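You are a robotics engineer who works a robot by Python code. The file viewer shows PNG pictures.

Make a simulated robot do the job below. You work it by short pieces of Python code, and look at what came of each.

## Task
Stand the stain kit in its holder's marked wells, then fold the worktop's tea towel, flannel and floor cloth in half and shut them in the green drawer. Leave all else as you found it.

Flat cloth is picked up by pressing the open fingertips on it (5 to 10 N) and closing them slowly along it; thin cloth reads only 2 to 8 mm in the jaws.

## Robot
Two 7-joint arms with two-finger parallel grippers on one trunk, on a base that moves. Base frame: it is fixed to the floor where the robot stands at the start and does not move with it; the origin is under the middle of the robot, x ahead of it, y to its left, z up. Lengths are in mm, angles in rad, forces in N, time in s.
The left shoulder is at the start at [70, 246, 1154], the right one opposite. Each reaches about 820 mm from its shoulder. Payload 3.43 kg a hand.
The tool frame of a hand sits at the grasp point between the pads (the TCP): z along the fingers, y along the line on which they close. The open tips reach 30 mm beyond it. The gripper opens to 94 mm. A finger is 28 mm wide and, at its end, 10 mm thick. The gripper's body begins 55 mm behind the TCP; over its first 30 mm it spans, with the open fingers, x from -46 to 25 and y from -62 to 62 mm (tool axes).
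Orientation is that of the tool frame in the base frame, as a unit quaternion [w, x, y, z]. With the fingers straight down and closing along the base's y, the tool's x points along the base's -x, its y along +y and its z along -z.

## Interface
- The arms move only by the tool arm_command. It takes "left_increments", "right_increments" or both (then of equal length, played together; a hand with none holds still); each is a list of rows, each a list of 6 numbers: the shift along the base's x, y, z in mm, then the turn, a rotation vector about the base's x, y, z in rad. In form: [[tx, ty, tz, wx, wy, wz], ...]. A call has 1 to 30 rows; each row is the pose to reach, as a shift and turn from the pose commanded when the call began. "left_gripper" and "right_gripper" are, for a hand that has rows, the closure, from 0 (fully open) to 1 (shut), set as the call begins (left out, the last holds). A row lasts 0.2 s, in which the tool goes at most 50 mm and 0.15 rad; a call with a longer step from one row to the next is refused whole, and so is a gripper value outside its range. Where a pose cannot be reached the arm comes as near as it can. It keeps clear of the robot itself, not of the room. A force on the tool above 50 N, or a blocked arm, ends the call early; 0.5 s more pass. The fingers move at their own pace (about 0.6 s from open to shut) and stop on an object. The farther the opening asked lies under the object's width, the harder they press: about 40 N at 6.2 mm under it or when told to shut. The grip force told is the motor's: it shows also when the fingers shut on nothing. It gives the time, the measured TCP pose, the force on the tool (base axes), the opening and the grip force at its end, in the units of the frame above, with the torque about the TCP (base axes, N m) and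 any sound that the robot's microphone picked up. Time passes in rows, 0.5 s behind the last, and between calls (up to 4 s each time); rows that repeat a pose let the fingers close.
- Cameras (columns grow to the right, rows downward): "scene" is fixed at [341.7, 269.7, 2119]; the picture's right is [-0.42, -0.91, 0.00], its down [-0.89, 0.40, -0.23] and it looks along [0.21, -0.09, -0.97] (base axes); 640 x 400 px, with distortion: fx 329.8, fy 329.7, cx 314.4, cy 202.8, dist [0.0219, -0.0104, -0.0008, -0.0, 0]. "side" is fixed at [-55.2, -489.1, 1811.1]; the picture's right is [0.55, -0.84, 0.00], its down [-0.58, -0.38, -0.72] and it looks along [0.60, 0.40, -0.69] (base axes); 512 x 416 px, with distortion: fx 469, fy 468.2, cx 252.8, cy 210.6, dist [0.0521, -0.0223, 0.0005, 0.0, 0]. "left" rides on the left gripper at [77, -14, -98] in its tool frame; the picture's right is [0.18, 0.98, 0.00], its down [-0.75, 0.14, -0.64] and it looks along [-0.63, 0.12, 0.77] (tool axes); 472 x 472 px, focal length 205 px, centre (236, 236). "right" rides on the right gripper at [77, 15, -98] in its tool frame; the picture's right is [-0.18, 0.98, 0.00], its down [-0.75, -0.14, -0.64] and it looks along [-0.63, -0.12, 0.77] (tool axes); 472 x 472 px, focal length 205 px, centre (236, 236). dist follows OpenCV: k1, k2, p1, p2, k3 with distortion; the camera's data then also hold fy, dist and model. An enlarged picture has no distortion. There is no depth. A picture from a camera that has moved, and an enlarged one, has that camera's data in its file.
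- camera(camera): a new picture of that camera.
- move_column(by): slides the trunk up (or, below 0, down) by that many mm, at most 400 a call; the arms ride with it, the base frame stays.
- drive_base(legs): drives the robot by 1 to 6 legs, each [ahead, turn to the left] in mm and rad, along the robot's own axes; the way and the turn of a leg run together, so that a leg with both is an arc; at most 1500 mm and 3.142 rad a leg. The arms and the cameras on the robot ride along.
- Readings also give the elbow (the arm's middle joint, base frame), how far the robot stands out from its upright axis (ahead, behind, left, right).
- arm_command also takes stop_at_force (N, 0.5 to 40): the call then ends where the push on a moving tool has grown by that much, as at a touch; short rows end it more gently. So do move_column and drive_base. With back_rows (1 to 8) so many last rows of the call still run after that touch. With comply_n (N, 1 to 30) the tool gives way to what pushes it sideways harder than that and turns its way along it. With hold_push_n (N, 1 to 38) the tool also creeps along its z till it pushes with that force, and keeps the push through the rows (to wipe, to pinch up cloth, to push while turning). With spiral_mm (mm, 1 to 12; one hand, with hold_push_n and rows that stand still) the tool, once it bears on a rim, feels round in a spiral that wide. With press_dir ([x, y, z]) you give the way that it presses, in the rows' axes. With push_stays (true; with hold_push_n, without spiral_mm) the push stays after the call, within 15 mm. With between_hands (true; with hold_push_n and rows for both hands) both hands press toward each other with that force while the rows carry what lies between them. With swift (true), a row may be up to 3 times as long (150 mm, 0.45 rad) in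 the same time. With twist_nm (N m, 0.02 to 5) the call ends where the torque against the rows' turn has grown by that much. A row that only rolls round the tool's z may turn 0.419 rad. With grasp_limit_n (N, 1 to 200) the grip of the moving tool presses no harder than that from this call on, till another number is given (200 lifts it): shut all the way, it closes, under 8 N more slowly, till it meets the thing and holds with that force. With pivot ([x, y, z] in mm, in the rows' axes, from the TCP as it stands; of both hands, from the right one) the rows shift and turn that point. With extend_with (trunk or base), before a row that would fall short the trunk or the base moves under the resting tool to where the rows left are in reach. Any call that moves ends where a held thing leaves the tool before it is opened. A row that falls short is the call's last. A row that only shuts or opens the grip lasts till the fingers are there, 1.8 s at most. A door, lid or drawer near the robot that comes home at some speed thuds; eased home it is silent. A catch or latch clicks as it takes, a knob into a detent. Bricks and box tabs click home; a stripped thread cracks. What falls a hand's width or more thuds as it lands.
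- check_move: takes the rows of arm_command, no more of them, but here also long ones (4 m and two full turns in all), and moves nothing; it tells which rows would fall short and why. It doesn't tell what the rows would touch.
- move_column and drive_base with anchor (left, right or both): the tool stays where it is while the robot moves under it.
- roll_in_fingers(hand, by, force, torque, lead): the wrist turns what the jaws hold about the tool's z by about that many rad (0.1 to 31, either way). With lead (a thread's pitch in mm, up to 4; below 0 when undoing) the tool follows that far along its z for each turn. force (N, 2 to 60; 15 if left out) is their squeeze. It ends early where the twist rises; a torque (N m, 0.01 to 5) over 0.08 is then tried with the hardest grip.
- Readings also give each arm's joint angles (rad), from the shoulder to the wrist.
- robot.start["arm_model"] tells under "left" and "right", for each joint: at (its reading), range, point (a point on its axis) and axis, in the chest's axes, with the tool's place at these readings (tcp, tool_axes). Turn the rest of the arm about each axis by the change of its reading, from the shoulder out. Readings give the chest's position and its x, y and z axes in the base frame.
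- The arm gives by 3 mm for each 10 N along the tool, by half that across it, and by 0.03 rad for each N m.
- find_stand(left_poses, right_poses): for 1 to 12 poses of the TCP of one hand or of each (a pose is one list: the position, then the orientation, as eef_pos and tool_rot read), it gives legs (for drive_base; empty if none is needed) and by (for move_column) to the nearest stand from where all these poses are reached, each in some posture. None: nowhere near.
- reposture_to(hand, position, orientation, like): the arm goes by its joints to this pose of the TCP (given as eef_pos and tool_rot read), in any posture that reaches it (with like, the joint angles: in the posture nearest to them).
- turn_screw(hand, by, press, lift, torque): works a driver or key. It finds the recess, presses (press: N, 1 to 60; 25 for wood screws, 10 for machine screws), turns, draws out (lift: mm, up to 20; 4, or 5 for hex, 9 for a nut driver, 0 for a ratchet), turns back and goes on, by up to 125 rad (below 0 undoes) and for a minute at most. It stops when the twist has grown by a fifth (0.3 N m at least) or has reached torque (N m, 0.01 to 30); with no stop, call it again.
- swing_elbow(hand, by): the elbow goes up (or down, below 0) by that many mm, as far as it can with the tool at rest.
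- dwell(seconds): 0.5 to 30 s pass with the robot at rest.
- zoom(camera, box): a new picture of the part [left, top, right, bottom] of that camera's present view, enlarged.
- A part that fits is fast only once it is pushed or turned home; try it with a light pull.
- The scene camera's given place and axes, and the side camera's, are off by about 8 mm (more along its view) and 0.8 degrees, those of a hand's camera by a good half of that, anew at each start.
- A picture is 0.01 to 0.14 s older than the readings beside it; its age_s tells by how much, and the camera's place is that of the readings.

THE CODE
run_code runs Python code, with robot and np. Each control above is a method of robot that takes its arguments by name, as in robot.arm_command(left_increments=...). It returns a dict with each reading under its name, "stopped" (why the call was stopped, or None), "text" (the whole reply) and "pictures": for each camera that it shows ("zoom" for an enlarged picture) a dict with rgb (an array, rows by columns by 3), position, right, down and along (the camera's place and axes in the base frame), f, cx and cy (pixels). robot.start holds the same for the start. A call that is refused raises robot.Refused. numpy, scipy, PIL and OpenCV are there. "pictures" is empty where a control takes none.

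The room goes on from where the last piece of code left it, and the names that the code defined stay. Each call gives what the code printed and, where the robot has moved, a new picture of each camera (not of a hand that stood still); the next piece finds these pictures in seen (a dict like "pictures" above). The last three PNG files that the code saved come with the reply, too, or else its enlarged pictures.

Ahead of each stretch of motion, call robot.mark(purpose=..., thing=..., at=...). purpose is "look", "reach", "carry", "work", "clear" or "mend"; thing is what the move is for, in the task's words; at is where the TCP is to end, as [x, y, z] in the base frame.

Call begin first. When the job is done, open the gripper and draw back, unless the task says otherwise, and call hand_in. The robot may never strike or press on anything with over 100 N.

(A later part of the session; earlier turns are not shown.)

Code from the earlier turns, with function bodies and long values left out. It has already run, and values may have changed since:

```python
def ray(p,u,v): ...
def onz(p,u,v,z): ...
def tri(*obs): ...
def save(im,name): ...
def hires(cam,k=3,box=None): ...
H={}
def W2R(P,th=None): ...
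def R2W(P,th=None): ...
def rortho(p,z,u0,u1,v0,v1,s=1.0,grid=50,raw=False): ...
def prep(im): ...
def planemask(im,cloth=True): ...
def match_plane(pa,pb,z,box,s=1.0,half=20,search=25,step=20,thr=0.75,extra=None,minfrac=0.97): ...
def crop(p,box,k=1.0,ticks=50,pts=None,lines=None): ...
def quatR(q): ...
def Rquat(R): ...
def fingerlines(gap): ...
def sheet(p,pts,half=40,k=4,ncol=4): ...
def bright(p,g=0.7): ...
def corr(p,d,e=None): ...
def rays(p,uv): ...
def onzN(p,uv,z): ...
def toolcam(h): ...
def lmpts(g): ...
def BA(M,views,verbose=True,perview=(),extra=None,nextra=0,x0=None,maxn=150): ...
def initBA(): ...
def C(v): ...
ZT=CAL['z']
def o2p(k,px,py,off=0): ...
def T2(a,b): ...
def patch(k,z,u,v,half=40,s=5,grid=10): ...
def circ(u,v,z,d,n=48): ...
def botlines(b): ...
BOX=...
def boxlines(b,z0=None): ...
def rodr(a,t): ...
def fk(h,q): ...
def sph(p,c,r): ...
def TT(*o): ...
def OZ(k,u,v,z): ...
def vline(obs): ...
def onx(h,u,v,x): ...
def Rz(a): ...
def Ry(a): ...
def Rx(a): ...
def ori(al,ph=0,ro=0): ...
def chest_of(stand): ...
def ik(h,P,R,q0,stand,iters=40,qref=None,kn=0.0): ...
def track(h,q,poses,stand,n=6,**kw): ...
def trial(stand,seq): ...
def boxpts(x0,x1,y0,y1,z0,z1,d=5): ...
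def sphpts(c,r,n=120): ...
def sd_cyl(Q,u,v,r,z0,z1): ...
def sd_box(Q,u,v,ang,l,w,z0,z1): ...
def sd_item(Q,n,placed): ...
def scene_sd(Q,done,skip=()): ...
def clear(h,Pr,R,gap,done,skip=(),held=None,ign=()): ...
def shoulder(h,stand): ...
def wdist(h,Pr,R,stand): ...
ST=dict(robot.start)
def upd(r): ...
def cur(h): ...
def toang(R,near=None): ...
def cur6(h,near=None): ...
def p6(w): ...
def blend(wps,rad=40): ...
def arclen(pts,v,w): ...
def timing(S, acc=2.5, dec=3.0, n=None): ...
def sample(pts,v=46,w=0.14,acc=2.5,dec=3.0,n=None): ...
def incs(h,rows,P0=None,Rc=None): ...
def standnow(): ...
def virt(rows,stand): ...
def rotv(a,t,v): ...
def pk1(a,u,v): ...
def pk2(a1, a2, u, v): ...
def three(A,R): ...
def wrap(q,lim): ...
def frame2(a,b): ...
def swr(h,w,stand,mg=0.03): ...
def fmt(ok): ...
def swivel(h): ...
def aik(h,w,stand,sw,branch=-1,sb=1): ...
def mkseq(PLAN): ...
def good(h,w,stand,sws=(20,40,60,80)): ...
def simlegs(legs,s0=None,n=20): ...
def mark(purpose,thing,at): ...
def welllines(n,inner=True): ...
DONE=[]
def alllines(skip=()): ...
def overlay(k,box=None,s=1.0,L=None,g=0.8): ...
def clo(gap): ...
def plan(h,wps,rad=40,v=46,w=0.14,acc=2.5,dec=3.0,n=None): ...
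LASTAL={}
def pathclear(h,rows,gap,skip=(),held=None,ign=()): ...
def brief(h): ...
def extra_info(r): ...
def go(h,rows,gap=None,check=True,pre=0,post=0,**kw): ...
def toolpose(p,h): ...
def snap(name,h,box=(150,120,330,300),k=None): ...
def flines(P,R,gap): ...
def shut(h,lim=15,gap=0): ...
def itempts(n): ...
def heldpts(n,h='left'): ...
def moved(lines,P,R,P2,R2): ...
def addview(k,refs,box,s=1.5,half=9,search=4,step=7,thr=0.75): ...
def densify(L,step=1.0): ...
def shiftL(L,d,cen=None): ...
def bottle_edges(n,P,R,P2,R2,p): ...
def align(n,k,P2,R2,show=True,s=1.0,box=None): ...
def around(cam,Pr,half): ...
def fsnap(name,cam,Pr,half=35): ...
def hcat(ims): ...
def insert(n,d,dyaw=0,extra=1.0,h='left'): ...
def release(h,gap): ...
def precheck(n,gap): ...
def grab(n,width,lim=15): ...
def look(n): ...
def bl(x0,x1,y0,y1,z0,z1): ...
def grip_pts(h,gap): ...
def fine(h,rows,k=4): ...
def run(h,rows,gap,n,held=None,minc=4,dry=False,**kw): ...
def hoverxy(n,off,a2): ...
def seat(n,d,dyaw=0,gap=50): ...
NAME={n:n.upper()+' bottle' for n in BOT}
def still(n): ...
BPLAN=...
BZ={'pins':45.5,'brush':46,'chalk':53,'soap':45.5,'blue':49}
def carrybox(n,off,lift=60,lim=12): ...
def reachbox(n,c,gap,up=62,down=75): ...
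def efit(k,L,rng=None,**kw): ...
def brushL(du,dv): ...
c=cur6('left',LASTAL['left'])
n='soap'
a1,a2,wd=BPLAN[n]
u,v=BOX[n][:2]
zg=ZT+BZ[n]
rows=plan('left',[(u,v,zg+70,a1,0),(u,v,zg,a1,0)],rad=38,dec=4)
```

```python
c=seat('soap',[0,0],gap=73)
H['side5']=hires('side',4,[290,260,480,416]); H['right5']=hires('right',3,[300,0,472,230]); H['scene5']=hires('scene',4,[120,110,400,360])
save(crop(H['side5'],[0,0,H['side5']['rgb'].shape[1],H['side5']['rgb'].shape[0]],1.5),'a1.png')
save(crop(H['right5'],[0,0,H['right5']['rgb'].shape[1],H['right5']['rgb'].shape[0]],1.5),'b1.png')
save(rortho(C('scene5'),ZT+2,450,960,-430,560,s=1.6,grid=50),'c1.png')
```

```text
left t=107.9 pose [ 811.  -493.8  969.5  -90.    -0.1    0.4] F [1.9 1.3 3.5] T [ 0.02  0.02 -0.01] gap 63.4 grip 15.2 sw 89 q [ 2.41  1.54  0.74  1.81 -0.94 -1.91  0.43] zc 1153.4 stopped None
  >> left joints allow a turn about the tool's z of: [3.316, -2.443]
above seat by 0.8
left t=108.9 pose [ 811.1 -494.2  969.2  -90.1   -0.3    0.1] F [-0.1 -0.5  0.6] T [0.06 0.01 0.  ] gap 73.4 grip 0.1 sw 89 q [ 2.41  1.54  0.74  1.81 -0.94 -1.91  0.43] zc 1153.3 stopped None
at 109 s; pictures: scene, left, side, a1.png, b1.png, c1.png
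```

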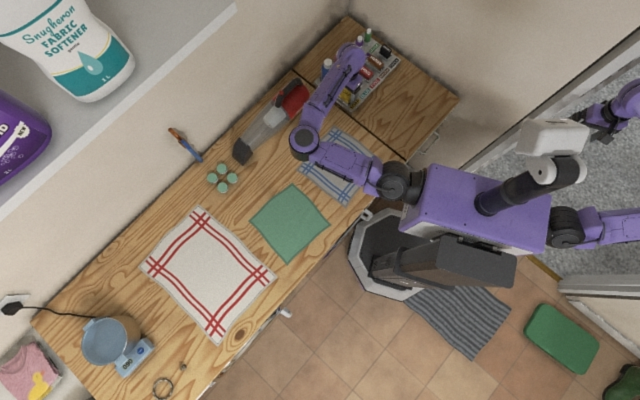

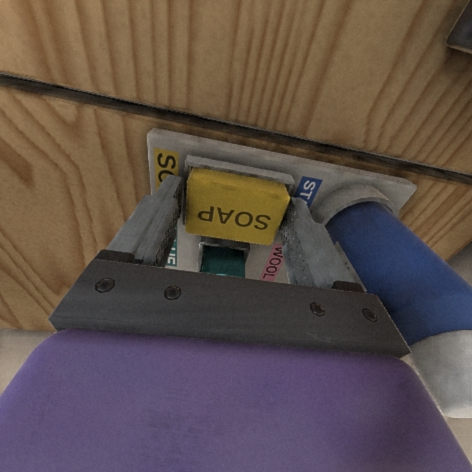

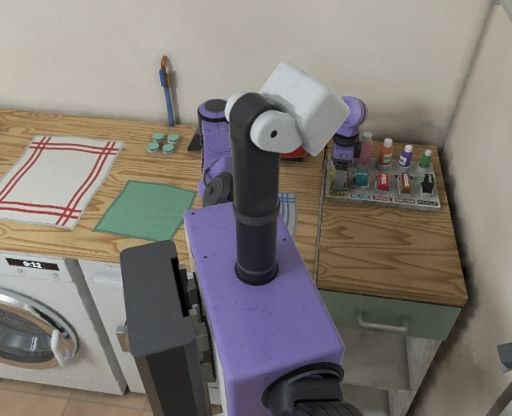

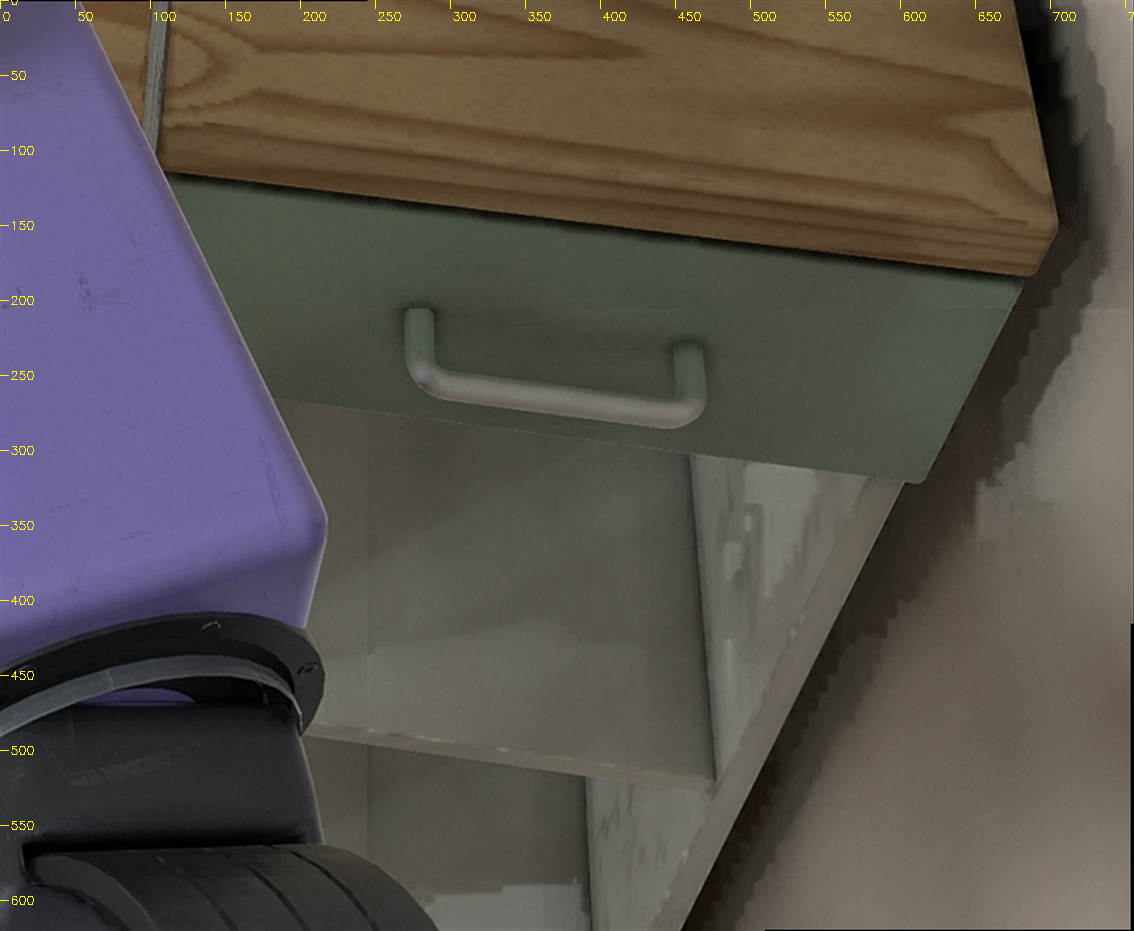

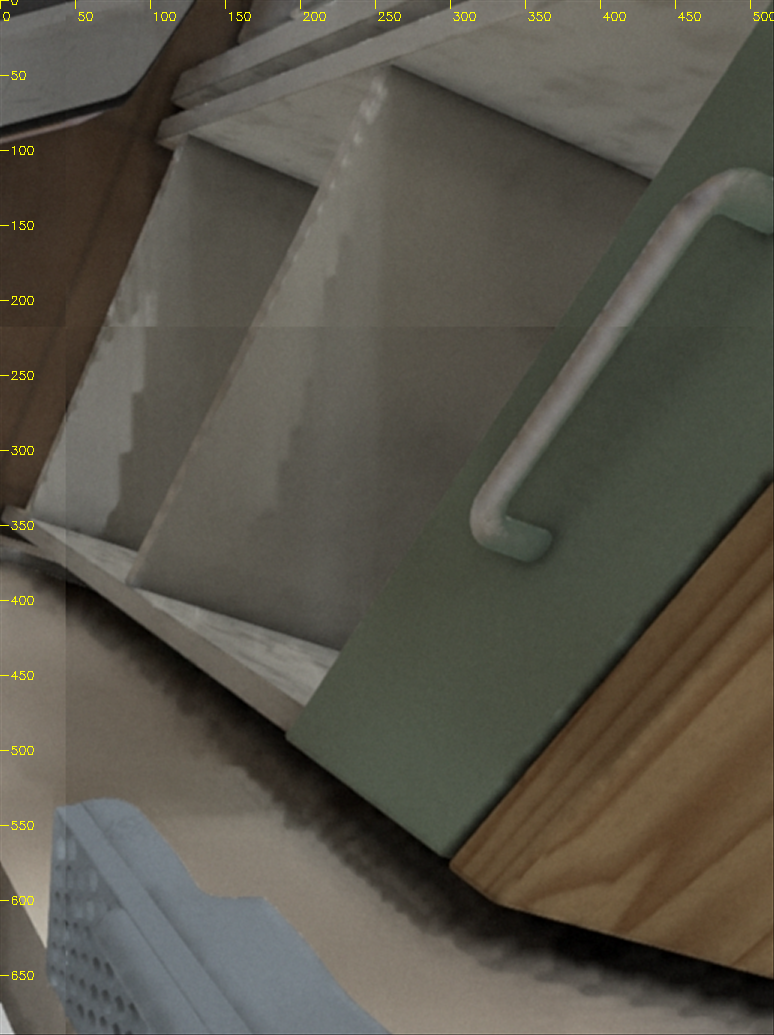

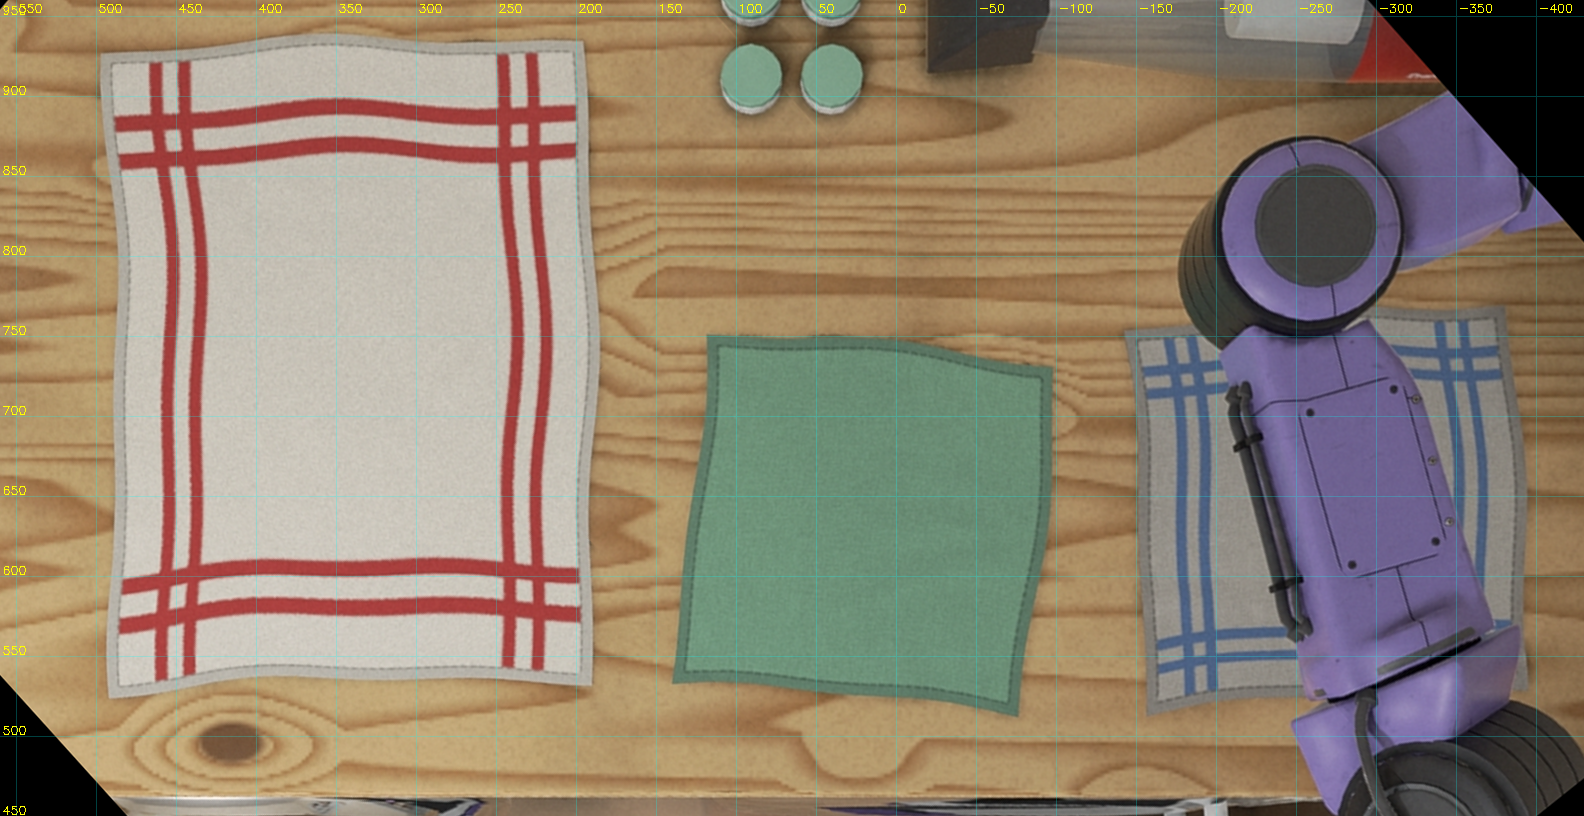

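```python
k=1/1.5
print('BR',TT(('side5',923*k,483*k),('right5',287*k,737*k)))
print('TR',TT(('side5',1023*k,284*k),('right5',442*k,856*k)))
print('post R base',TT(('side5',690*k,348*k),('right5',535*k,540*k)))
print('bend R',TT(('side5',690*k,408*k),('right5',489*k,526*k)))
print('bend L',TT(('side5',423*k,377*k),('right5',732*k,191*k)))
# bar axis as intersection of planes
def plane(kk,a,b):
    o,d1=ray(C(kk),*a); _,d2=ray(C(kk),*b); n=np.cross(d1,d2); n/=np.linalg.norm(n); return W2R(n),n@o
pl=[plane('side5',(470*k,388*k),(650*k,410*k)),plane('right5',(520*k,468*k),(670*k,245*k)),plane('left1',(210/1.5,200/1.5),(290/1.5,25/1.5))]
for V in(-590,-660):
    A=np.array([[n[0],n[2]] for n,d in pl]); b=np.array([d-n[1]*V for n,d in pl]); x=np.linalg.lstsq(A,b,rcond=None)[0]; print(V,x,A@x-b)
def onU(kk,u,v,U):
    o,d=ray(C(kk),u,v); o=W2R(o); d=W2R(d); return o+d*(U-o[0])/d[0]
print('left edge',onU('right0',814,688,466),onU('right0',791,593,466))
print('bar ends',onU('side5',404*k,340*k,450),onU('side5',434*k,340*k,450),onU('side5',676*k,370*k,450),onU('side5',706*k,370*k,450))
CL={'towel':np.array([(926.9,497.5),(934.4,195.6),(531.9,190),(523.8,492.5)]),'flannel':np.array([(750.6,117.5),(730.6,-98.1),(511.9,-76.3),(533.1,139.4)]),'floor':np.array([(753.1,-142.5),(767.5,-380),(528.8,-394.4),(514.4,-157.5)])}
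print('flannel corner',TT(('left0',753,371),('side0',505,739)),TT(('left0',1263,295),('side0',274,693)),TT(('left0',585,416),('side0',597,749)))
print(ST['stands out'],standnow())
H['side6']=hires('side',2); H['scene6']=hires('scene',3,[330,100,640,400])
save(H['side6']['rgb'],'a1.png'); save(H['scene6']['rgb'],'b1.png')
```

```text
BR (array([ 461.59, -796.15,  726.95]), [0.6, 0.6])
TR (array([ 465.87, -798.09,  866.58]), [0.2, 0.2])
post R base (array([ 458.62, -682.21,  803.31]), [1.6, 1.6])
bend R (array([ 435.15, -682.18,  799.56]), [1.1, 1.1])
bend L (array([ 433.54, -574.9 ,  802.42]), [2.8, 2.8])
-590 [429.15 801.11] [-0.38 -0.36 -0.03]
-660 [430.17 801.39] [-0.84 -0.79 -0.07]
left edge [ 466.   -456.8   872.53] [ 466.   -458.24  723.25]
bar ends [ 450.   -567.11  798.12] [ 450.   -579.01  800.85] [ 450.   -676.89  801.59] [ 450.   -688.33  804.27]
flannel corner (array([513.23, -76.11, 907.9 ]), [0.6, 0.6]) (array([532.21, 138.15, 911.97]), [0.6, 0.6]) (array([ 513.62, -156.93,  908.67]), [0.1, 0.1])
[500.0, 270.0, 590.0, 570.0] (np.float64(192.50120813629388), np.float64(-304.11230633775284), np.float64(-64.67954344172207), np.float64(1153.3))
at 109 s; pictures: a1.png, b1.png
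```

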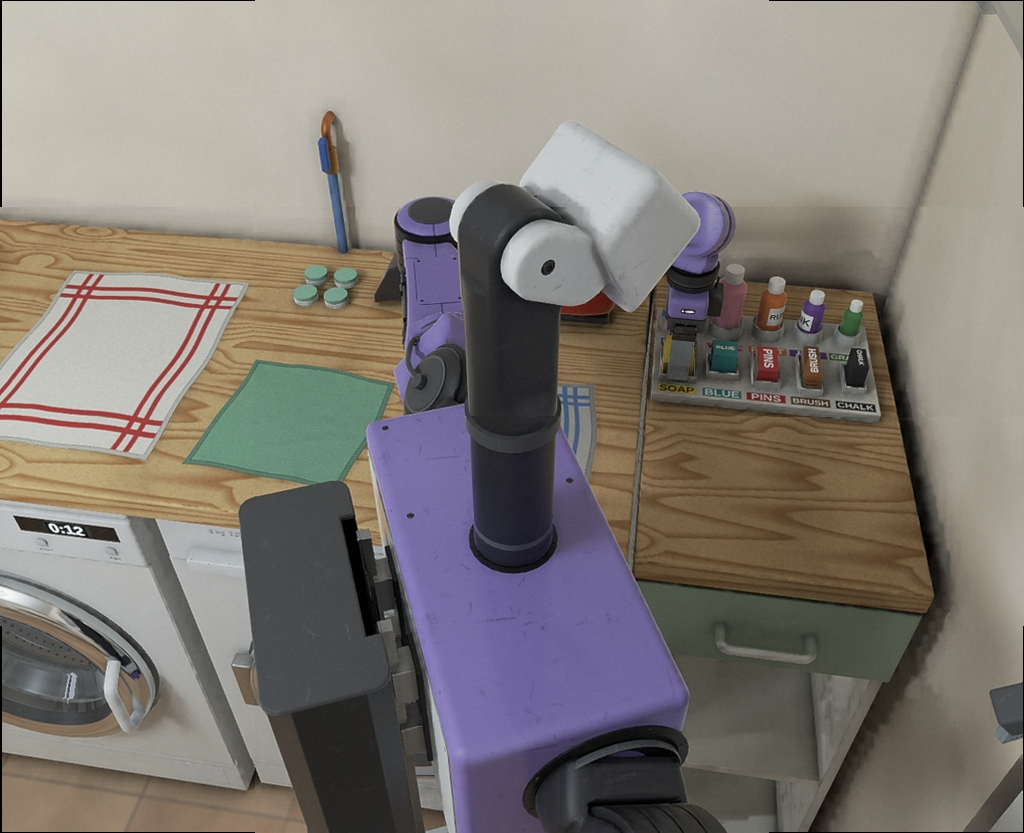

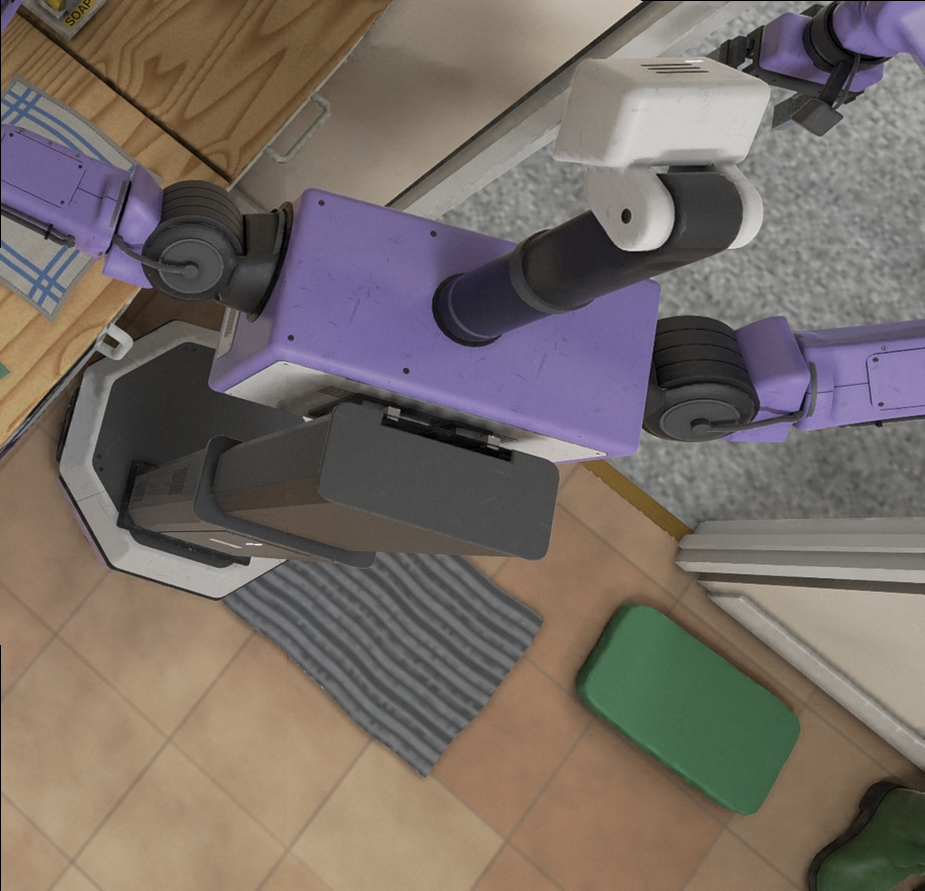

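```python
c=cur6('left',LASTAL['left'])
rows=plan('left',[(c[0],c[1],1075,c[3],0),(600,-600,1100,-50,0)],rad=55)
run('left',rows,73,'soap',dry=True)
stand2=(125,-160,-64.7,1153.3)
hp=np.array([429.5,-628,801.2])
def handle_pose(pull,back=0,ro=38,al=-90):
    zt=W2R(ori(al,0,ro)[:,2]); return np.r_[hp+[-pull,0,0]-zt*(14+back),al,0,ro]
for p in [handle_pose(0,60),handle_pose(0),handle_pose(200),handle_pose(420)]:
    print(p,fmt(swr('right',p,stand2)),round(wdist('right',p[:3],ori(*p[3:]),stand2)))
print(robot.check_move(right_increments=incs('right',virt([(250,-640,1000,-80,0,15),handle_pose(0,60),handle_pose(0),handle_pose(200),handle_pose(420)],stand2)))['text'])
for g in (30,12):
    p=handle_pose(0); Q=W2R(grip_pts('right',g)@ori(*p[3:]).T)+p[:3]
    print(g,'to front',sd_box(Q,764,-628,0,600,340,700,908).min(),'posts',min(sd_box(Q,447,v,0,35,12,795,807).min() for v in(-573,-682)))
mark('clear','SOAP',rows[-1]); go('left',rows)
mark('reach','green drawer',hp)
r=upd(robot.drive_base(legs=[[-160,0]])); print(standnow(),r['stopped'],cur6('left'),cur6('right'))
```

```text
clearances 4(soap) 5(soap) 20 35 73 93 112 139 159 161
[ 383.94 -628.    859.51  -90.      0.     38.  ] 0..150 472
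[ 420.88 -628.    812.23  -90.      0.     38.  ] 10..150 514
[ 220.88 -628.    812.23  -90.      0.     38.  ] -10..130 395
[   0.88 -628.    812.23  -90.      0.     38.  ] -30..50 359
every row is in reach
30 to front 4.949147554621447 posts 34.0
12 to front 12.041244337081935 posts 32.940838854153036
left t=111.4 pose [ 598.4 -600.2 1098.9  -49.8    0.3    0.4] F [ 0.4 -0.1  0.2] T [-0.01  0.07  0.  ] gap 73.4 grip 0.0 sw 66 q [ 2.55  0.93  0.85  1.98 -0.48 -1.81  1.64] zc 1153.4 stopped None
  >> left joints allow a turn about the tool's z of: [5.411, -1.92]
(np.float64(122.08829524297178), np.float64(-155.39774182614417), np.float64(-64.63479741465028), np.float64(1153.4)) None [ 528.74 -451.23 1099.5   -49.75    0.31    0.19] [  46.77 -618.62 1159.1   -64.6     0.22    0.08]
at 113 s; pictures: scene, right, left, side
```

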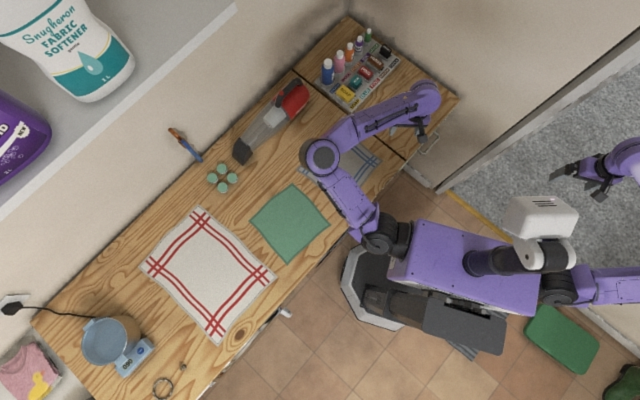

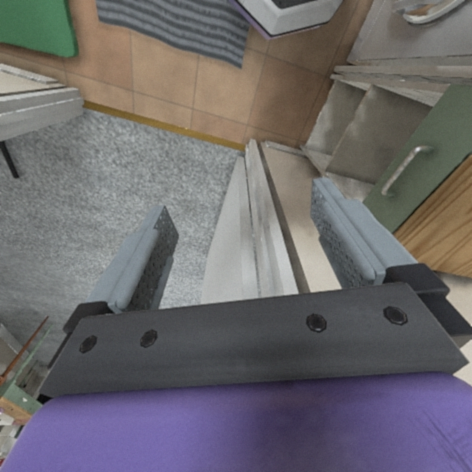

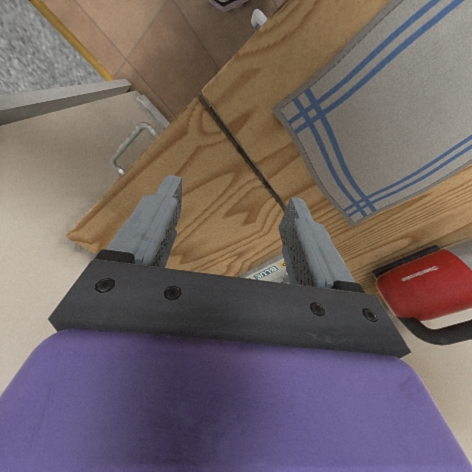

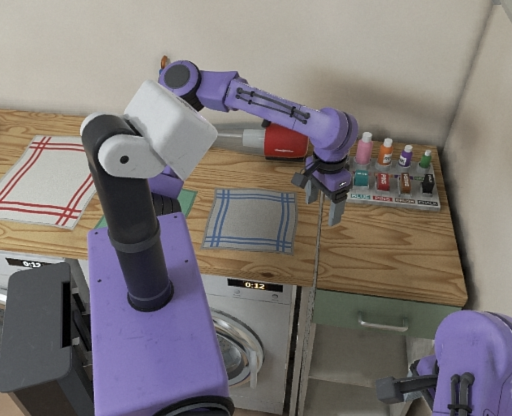

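```python
H['kit']=hires('scene',6,[308,25,410,118])
save(crop(H['kit'],[0,0,H['kit']['rgb'].shape[1],H['kit']['rgb'].shape[0]],1.6,ticks=0),'a1.png')
LASTAL['right']=-65
rows=plan('right',[handle_pose(0,150),handle_pose(0)],rad=90,dec=5)
def dclear(h,r,gap,pull=0):
    Q=W2R(grip_pts(h,gap)@ori(*r[3:]).T)+r[:3]
    return dict(front=sd_box(Q,473-pull,-628,0,18,340,725,872).min(),top=sd_box(Q,764,0,0,602,1610,700,908).min(),bar=sd_box(Q,429.5-pull,-628,0,12,121,795,807).min(),wall=(Q[:,1]+826).min())
print([int(min(dclear('right',r,30).values())) for r in rows])
mark('reach','green drawer handle',rows[-1]); go('right',rows,gap=30)
P,R=snap('h1','right',(140,110,340,310),3)
bar=[R2W(np.array([[429.5+a,v,801.2+b] for v in(-580,-675)])) for a,b in[(6,0),(-6,0),(0,6),(0,-6)]]
save(overlay('h1',L=bar+flines(P,R,30),s=1.5),'b1.png')
```

```text
[151, 147, 142, 138, 135, 134, 135, 137, 107, 75, 48, 21, 6, 6, 3]
right t=116.7 pose [ 421.5 -628.9  811.9  -89.9   -0.2   37.9] F [-0.8 -0.5 -1.3] T [ 0.08 -0.16  0.04] gap 30.5 grip 0.0 sw 68 q [ 1.54  0.23  1.04  1.38 -1.4  -0.44  1.7 ] zc 1153.3 stopped None
  >> right joints allow a turn about the tool's z of: [3.316, -4.712]
at 117 s; pictures: scene, right, side, a1.png, b1.png
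```

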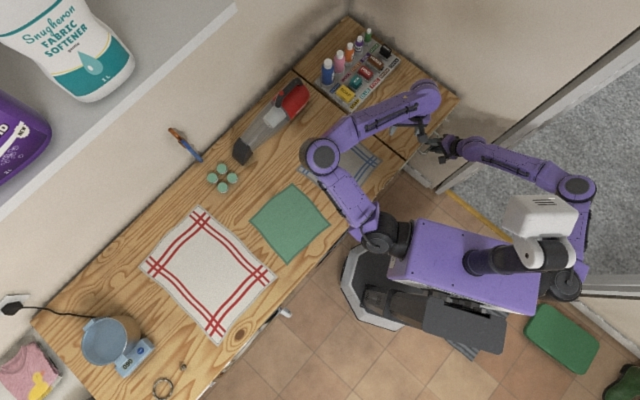

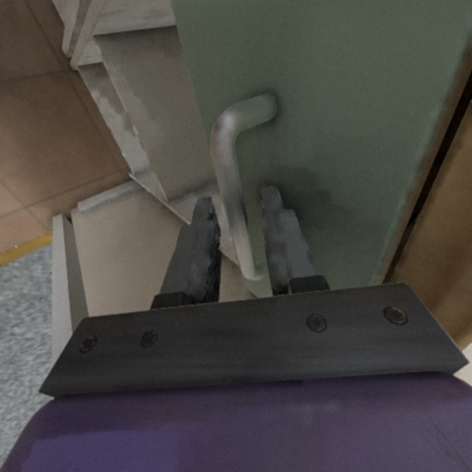

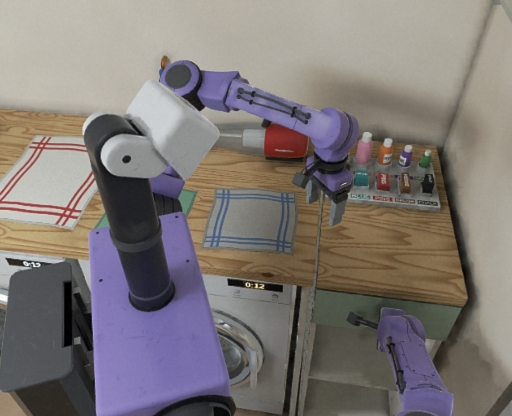

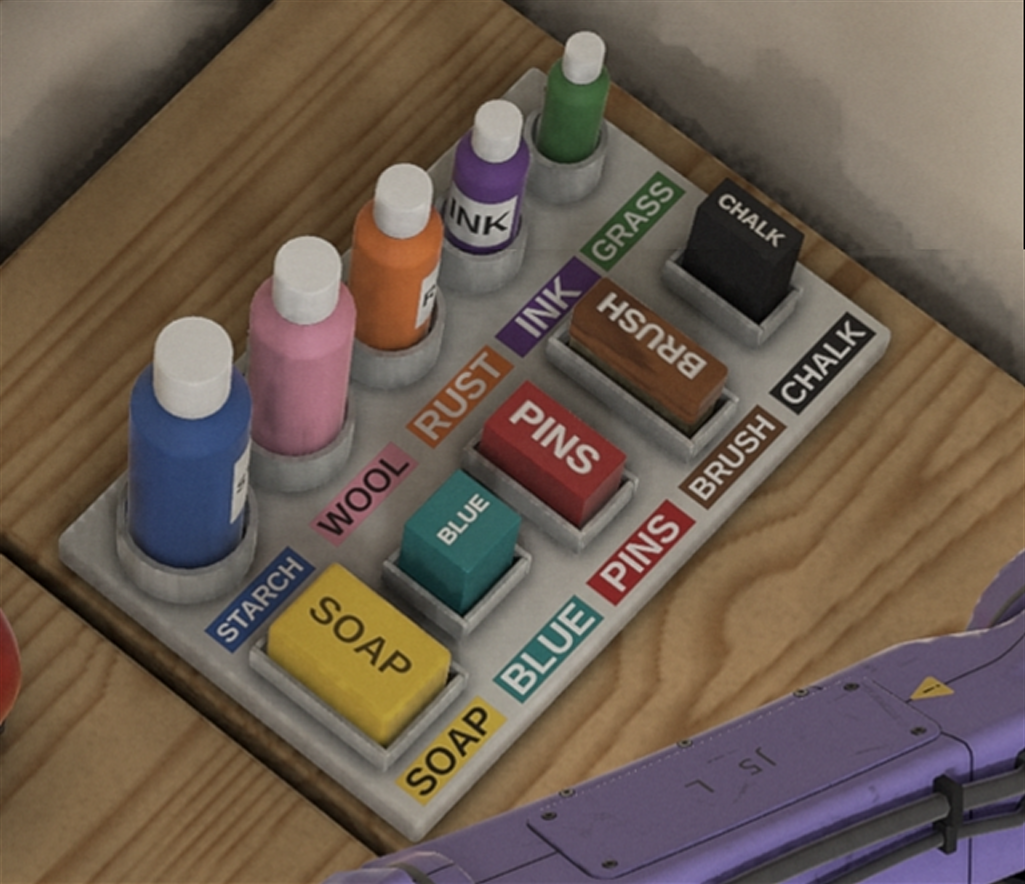

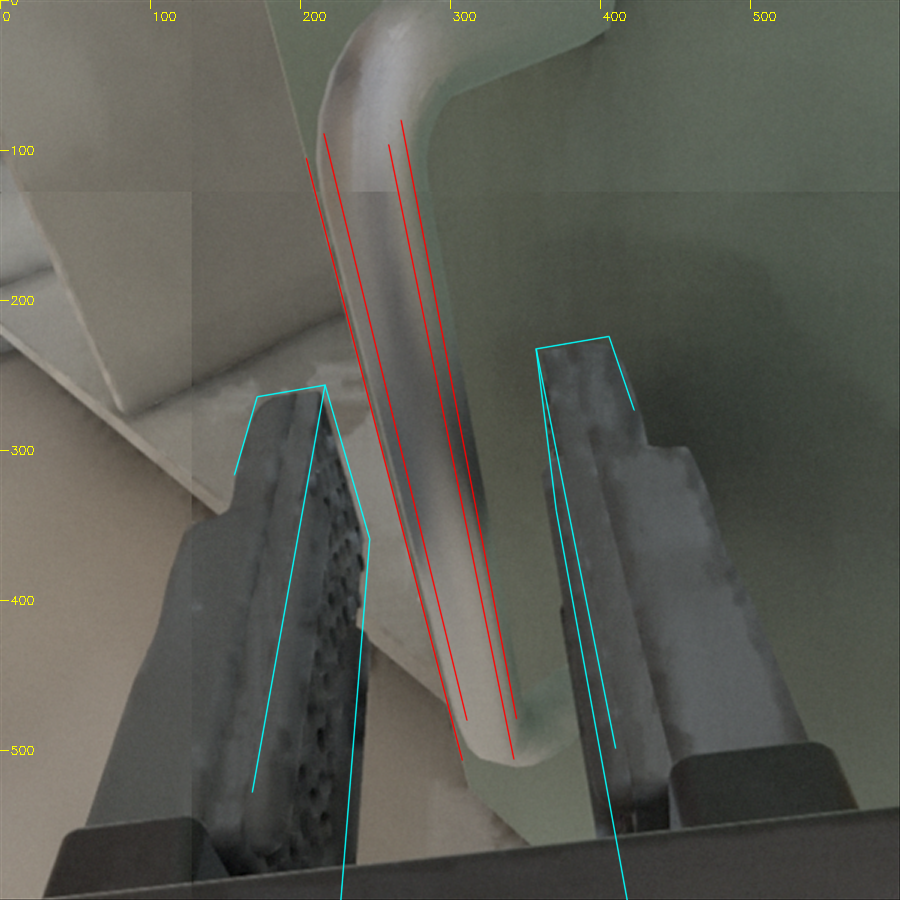

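```python
mark('work','green drawer',handle_pose(200))
shut('right',200)
c=cur6('right',-90); HP0=c.copy()
rows=plan('right',[c+[-200,0,0,0,0,0]],v=20,acc=5,dec=3)
go('right',rows)
H['d1']=hires('side',4,[290,270,480,416]); H['d1c']=hires('scene',5,[385,100,490,200]); H['d1l']=hires('left',3,[0,30,200,230])
save(hcat([H['d1']['rgb'],H['d1l']['rgb']]),'a1.png'); save(crop(H['d1c'],[0,0,640,520],1.6),'b1.png')
```

```text
right t=117.2 pose [ 421.6 -629.   812.2  -89.7    0.2   37.9] F [-0.7 -0.9 -0.4] T [ 0.03 -0.18  0.26] gap 11.8 grip 40.0 sw 68 q [ 1.54  0.23  1.04  1.38 -1.4  -0.44  1.69] zc 1153.3 stopped None
  >> left_mean force: [0.17, -0.07, 0.06]
  >> right_mean force: [-0.34, -0.81, -1.0]
  >> right joints allow a turn about the tool's z of: [3.316, -4.712]
right t=120.4 pose [ 223.3 -628.8  812.2  -89.4    0.1   38.1] F [ 3.3 -0.4  0.4] T [ 0.16 -0.15  0.44] gap 11.8 grip 40.6 sw 64 q [ 1.71  0.83  0.81  1.94 -1.66 -0.3   1.64] zc 1157.2 stopped None
  >> right joints allow a turn about the tool's z of: [1.396, -5.934]
at 120 s; pictures: scene, right, side, a1.png, b1.png
```

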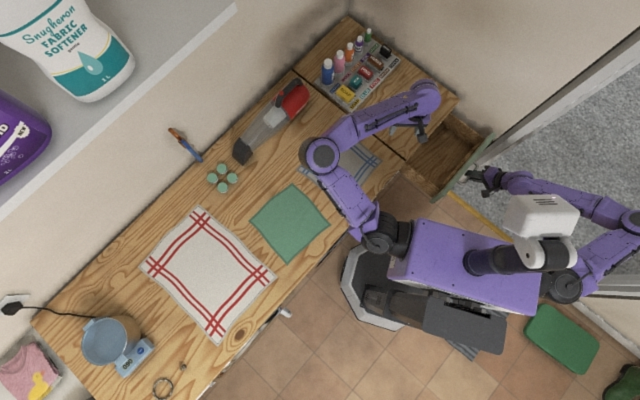

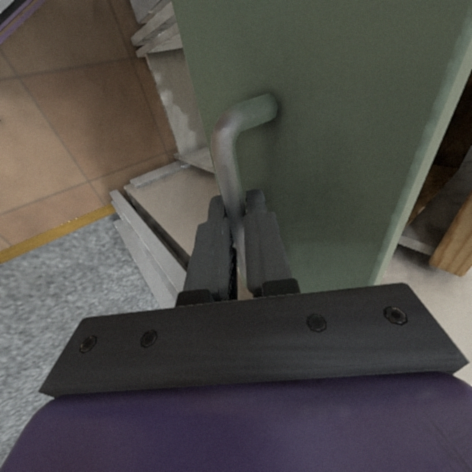

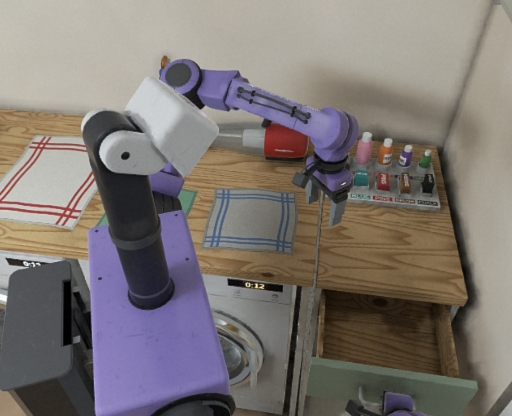

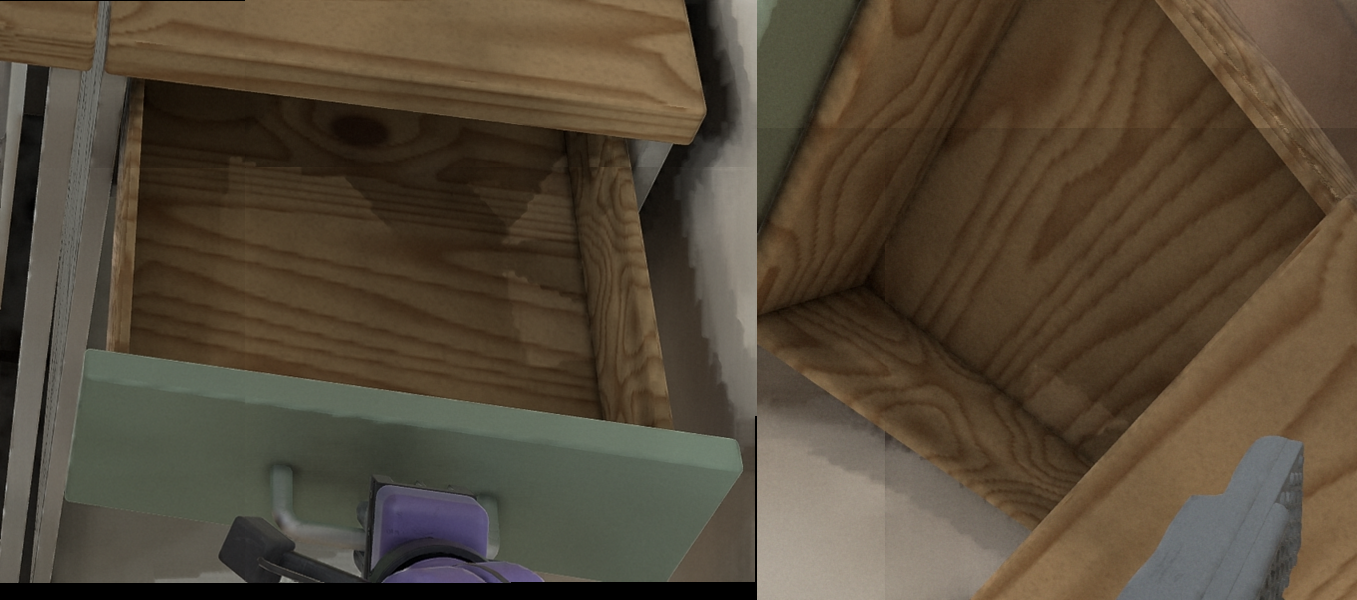

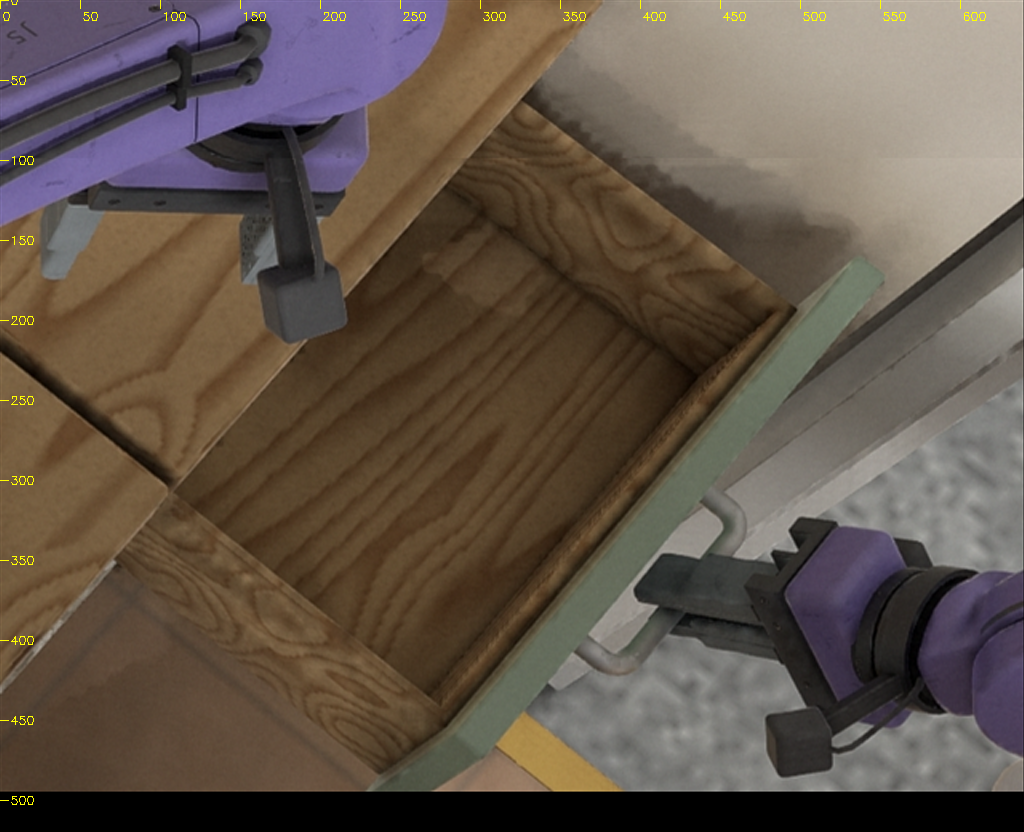

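```python
c=cur6('right',-90)
rows=np.array([c+[-d,0,0,0,0,0] for d in np.linspace(10,230,23)])
mark('work','green drawer',rows[-1])
go('right',rows,stop_at_force=9)
print('pulled',HP0[0]-cur('right')[0][0])
H['d2']=hires('side',4,[280,270,490,416]); H['d2c']=hires('scene',5,[385,100,530,235]); H['d2l']=hires('left',3,[0,0,200,230])
save(hcat([H['d2']['rgb'],H['d2l']['rgb']]),'a1.png'); save(crop(H['d2c'],[0,0,730,680],1.5),'b1.png')
```

```text
right t=127.9 pose [  61.2 -628.7  812.4  -89.3   -0.    38.4] F [ 2.5 -0.8 -2. ] T [ 0.13 -0.29  0.15] gap 11.8 grip 39.7 sw 72 q [ 1.83  1.46  0.67  2.11 -1.18 -0.53  0.84] zc 1154.2 stopped stopped in row 18 (right hand): the force on the tool changed by as much as was asked; the commanded pose now lies on the row's line, as far along as the tool got
  >> right joints allow a turn about the tool's z of: [4.189, -3.84]
  >> stopped in row 18 (right hand): the force on the tool changed by as much as was asked; the commanded pose now lies on the row's line, as far along as the tool got
pulled 360.3974723574198
at 128 s; pictures: scene, right, side, a1.png, b1.png
```

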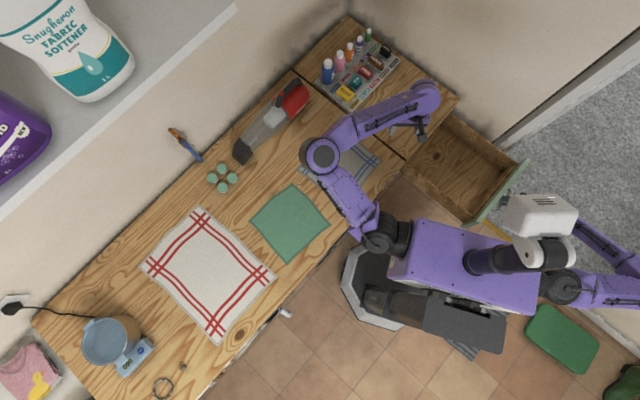

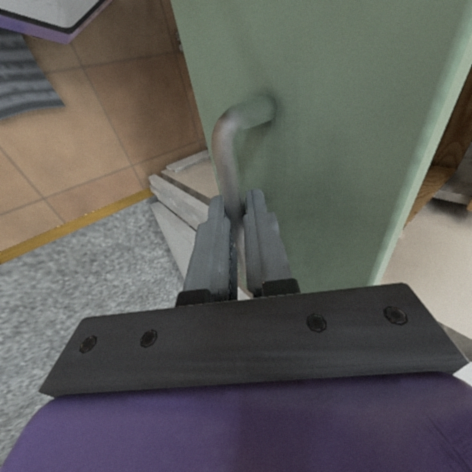

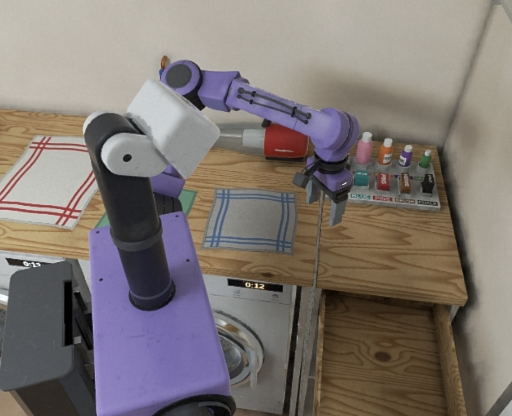

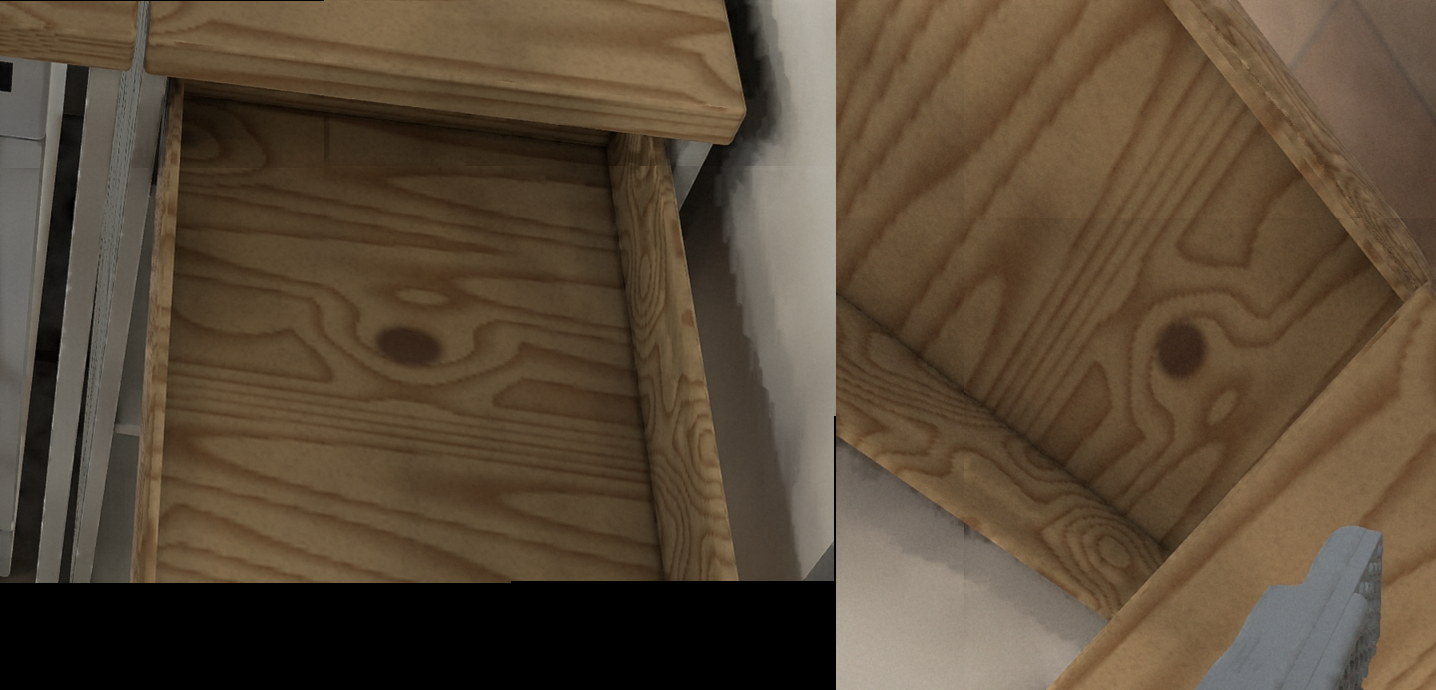

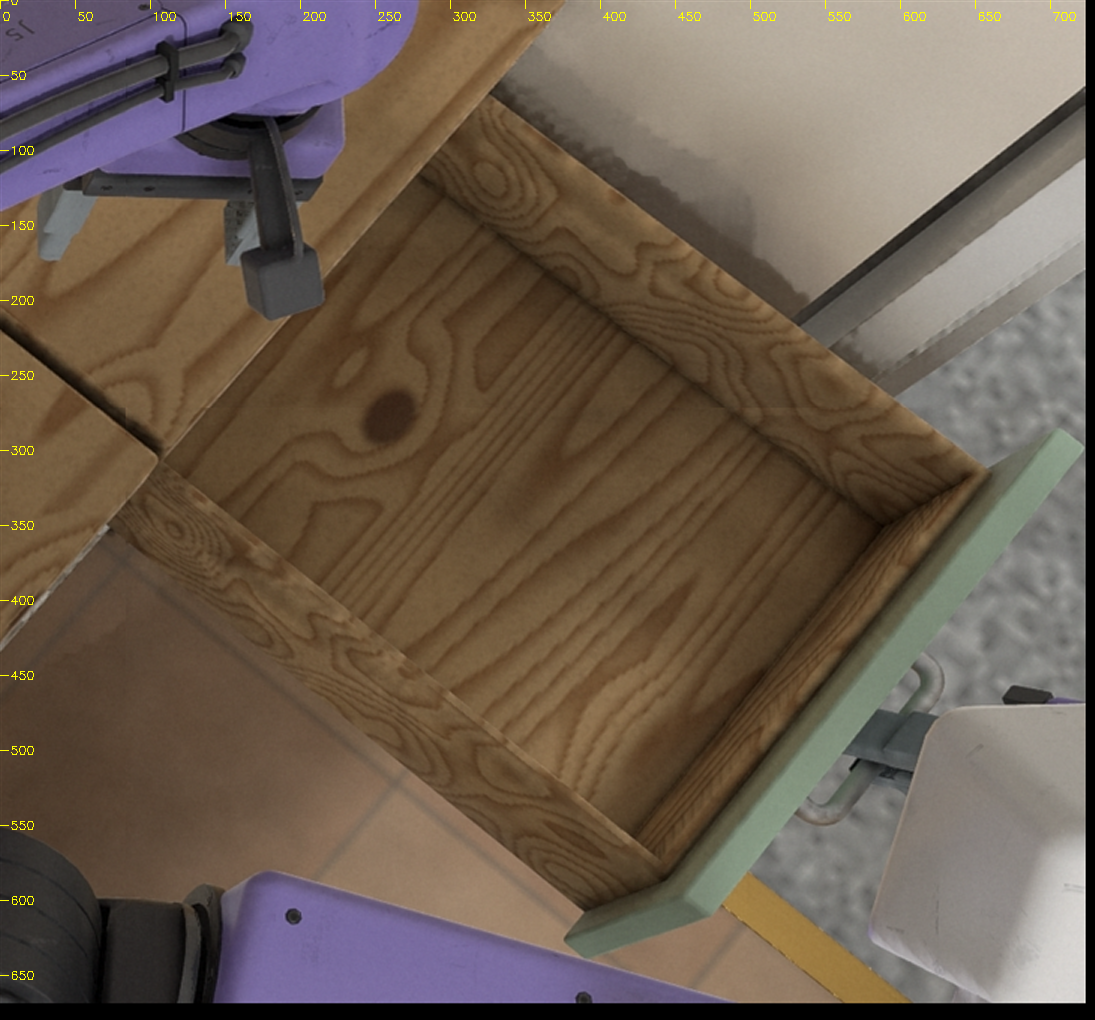

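```python
k=1/1.5
kn=TT(('d2',409,346),('d2c',390*k,416*k),('d2l',1180-836,350)); print('knot',kn); ZD=kn[0][2]
print('floor far line',OZ('d2c',500*k,234*k,ZD),OZ('d2c',886*k,526*k,ZD),OZ('d2',610,148,ZD),OZ('d2',660,560,ZD))
print('back',OZ('d2',186,96,ZD))
def lineU(obs):
    pl=[plane(*o) for o in obs]
    A=np.array([[n[1],n[2]] for n,d in pl]); b=np.array([d-n[0]*330 for n,d in pl]); x=np.linalg.lstsq(A,b,rcond=None)[0]; return x,A@x-b
print('near wall inner top',lineU([('d2',(183,100),(157,570)),('d2c',(200*k,490*k),(660*k,855*k)),('d2l',(1168-836,5),(1402-836,298))]))
print('far wall outer top',lineU([('d2',(668,150),(736,570)),('d2c',(495*k,98*k),(985*k,467*k)),('d2l',(840-836,440),(1112-836,617))]))
print('front inner top',OZ('d2c',660*k,855*k,835),OZ('d2c',968*k,472*k,835),'panel top',OZ('d2c',1060*k,429*k,872),OZ('d2c',1084*k,450*k,872))
save(np.hstack([rortho(C('d2c'),ZD,80,600,-830,-430,s=1.6,grid=50),rortho(C('d2'),ZD,80,600,-830,-430,s=1.6,grid=50)]),'a1.png')
```

```text
knot (array([ 384.98, -636.39,  738.2 ]), [0.0, 0.2, 0.2])
floor far line [ 406.23 -772.77  738.2 ] [ 129.72 -773.99  738.2 ] [ 553.91 -775.11  738.2 ] [ 271.9  -771.28  738.2 ]
back [ 553.52 -491.93  738.2 ]
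near wall inner top (array([-484.26,  829.83]), array([0.4 , 0.27, 0.66]))
far wall outer top (array([-779.63,  829.  ]), array([ 0.02, -0.04, -0.02]))
front inner top [ 134.54 -483.26  835.  ] [ 135.09 -766.81  835.  ] panel top [ 121.01 -793.7   872.  ] [ 105.03 -792.24  872.  ]
at 128 s; pictures: a1.png
```

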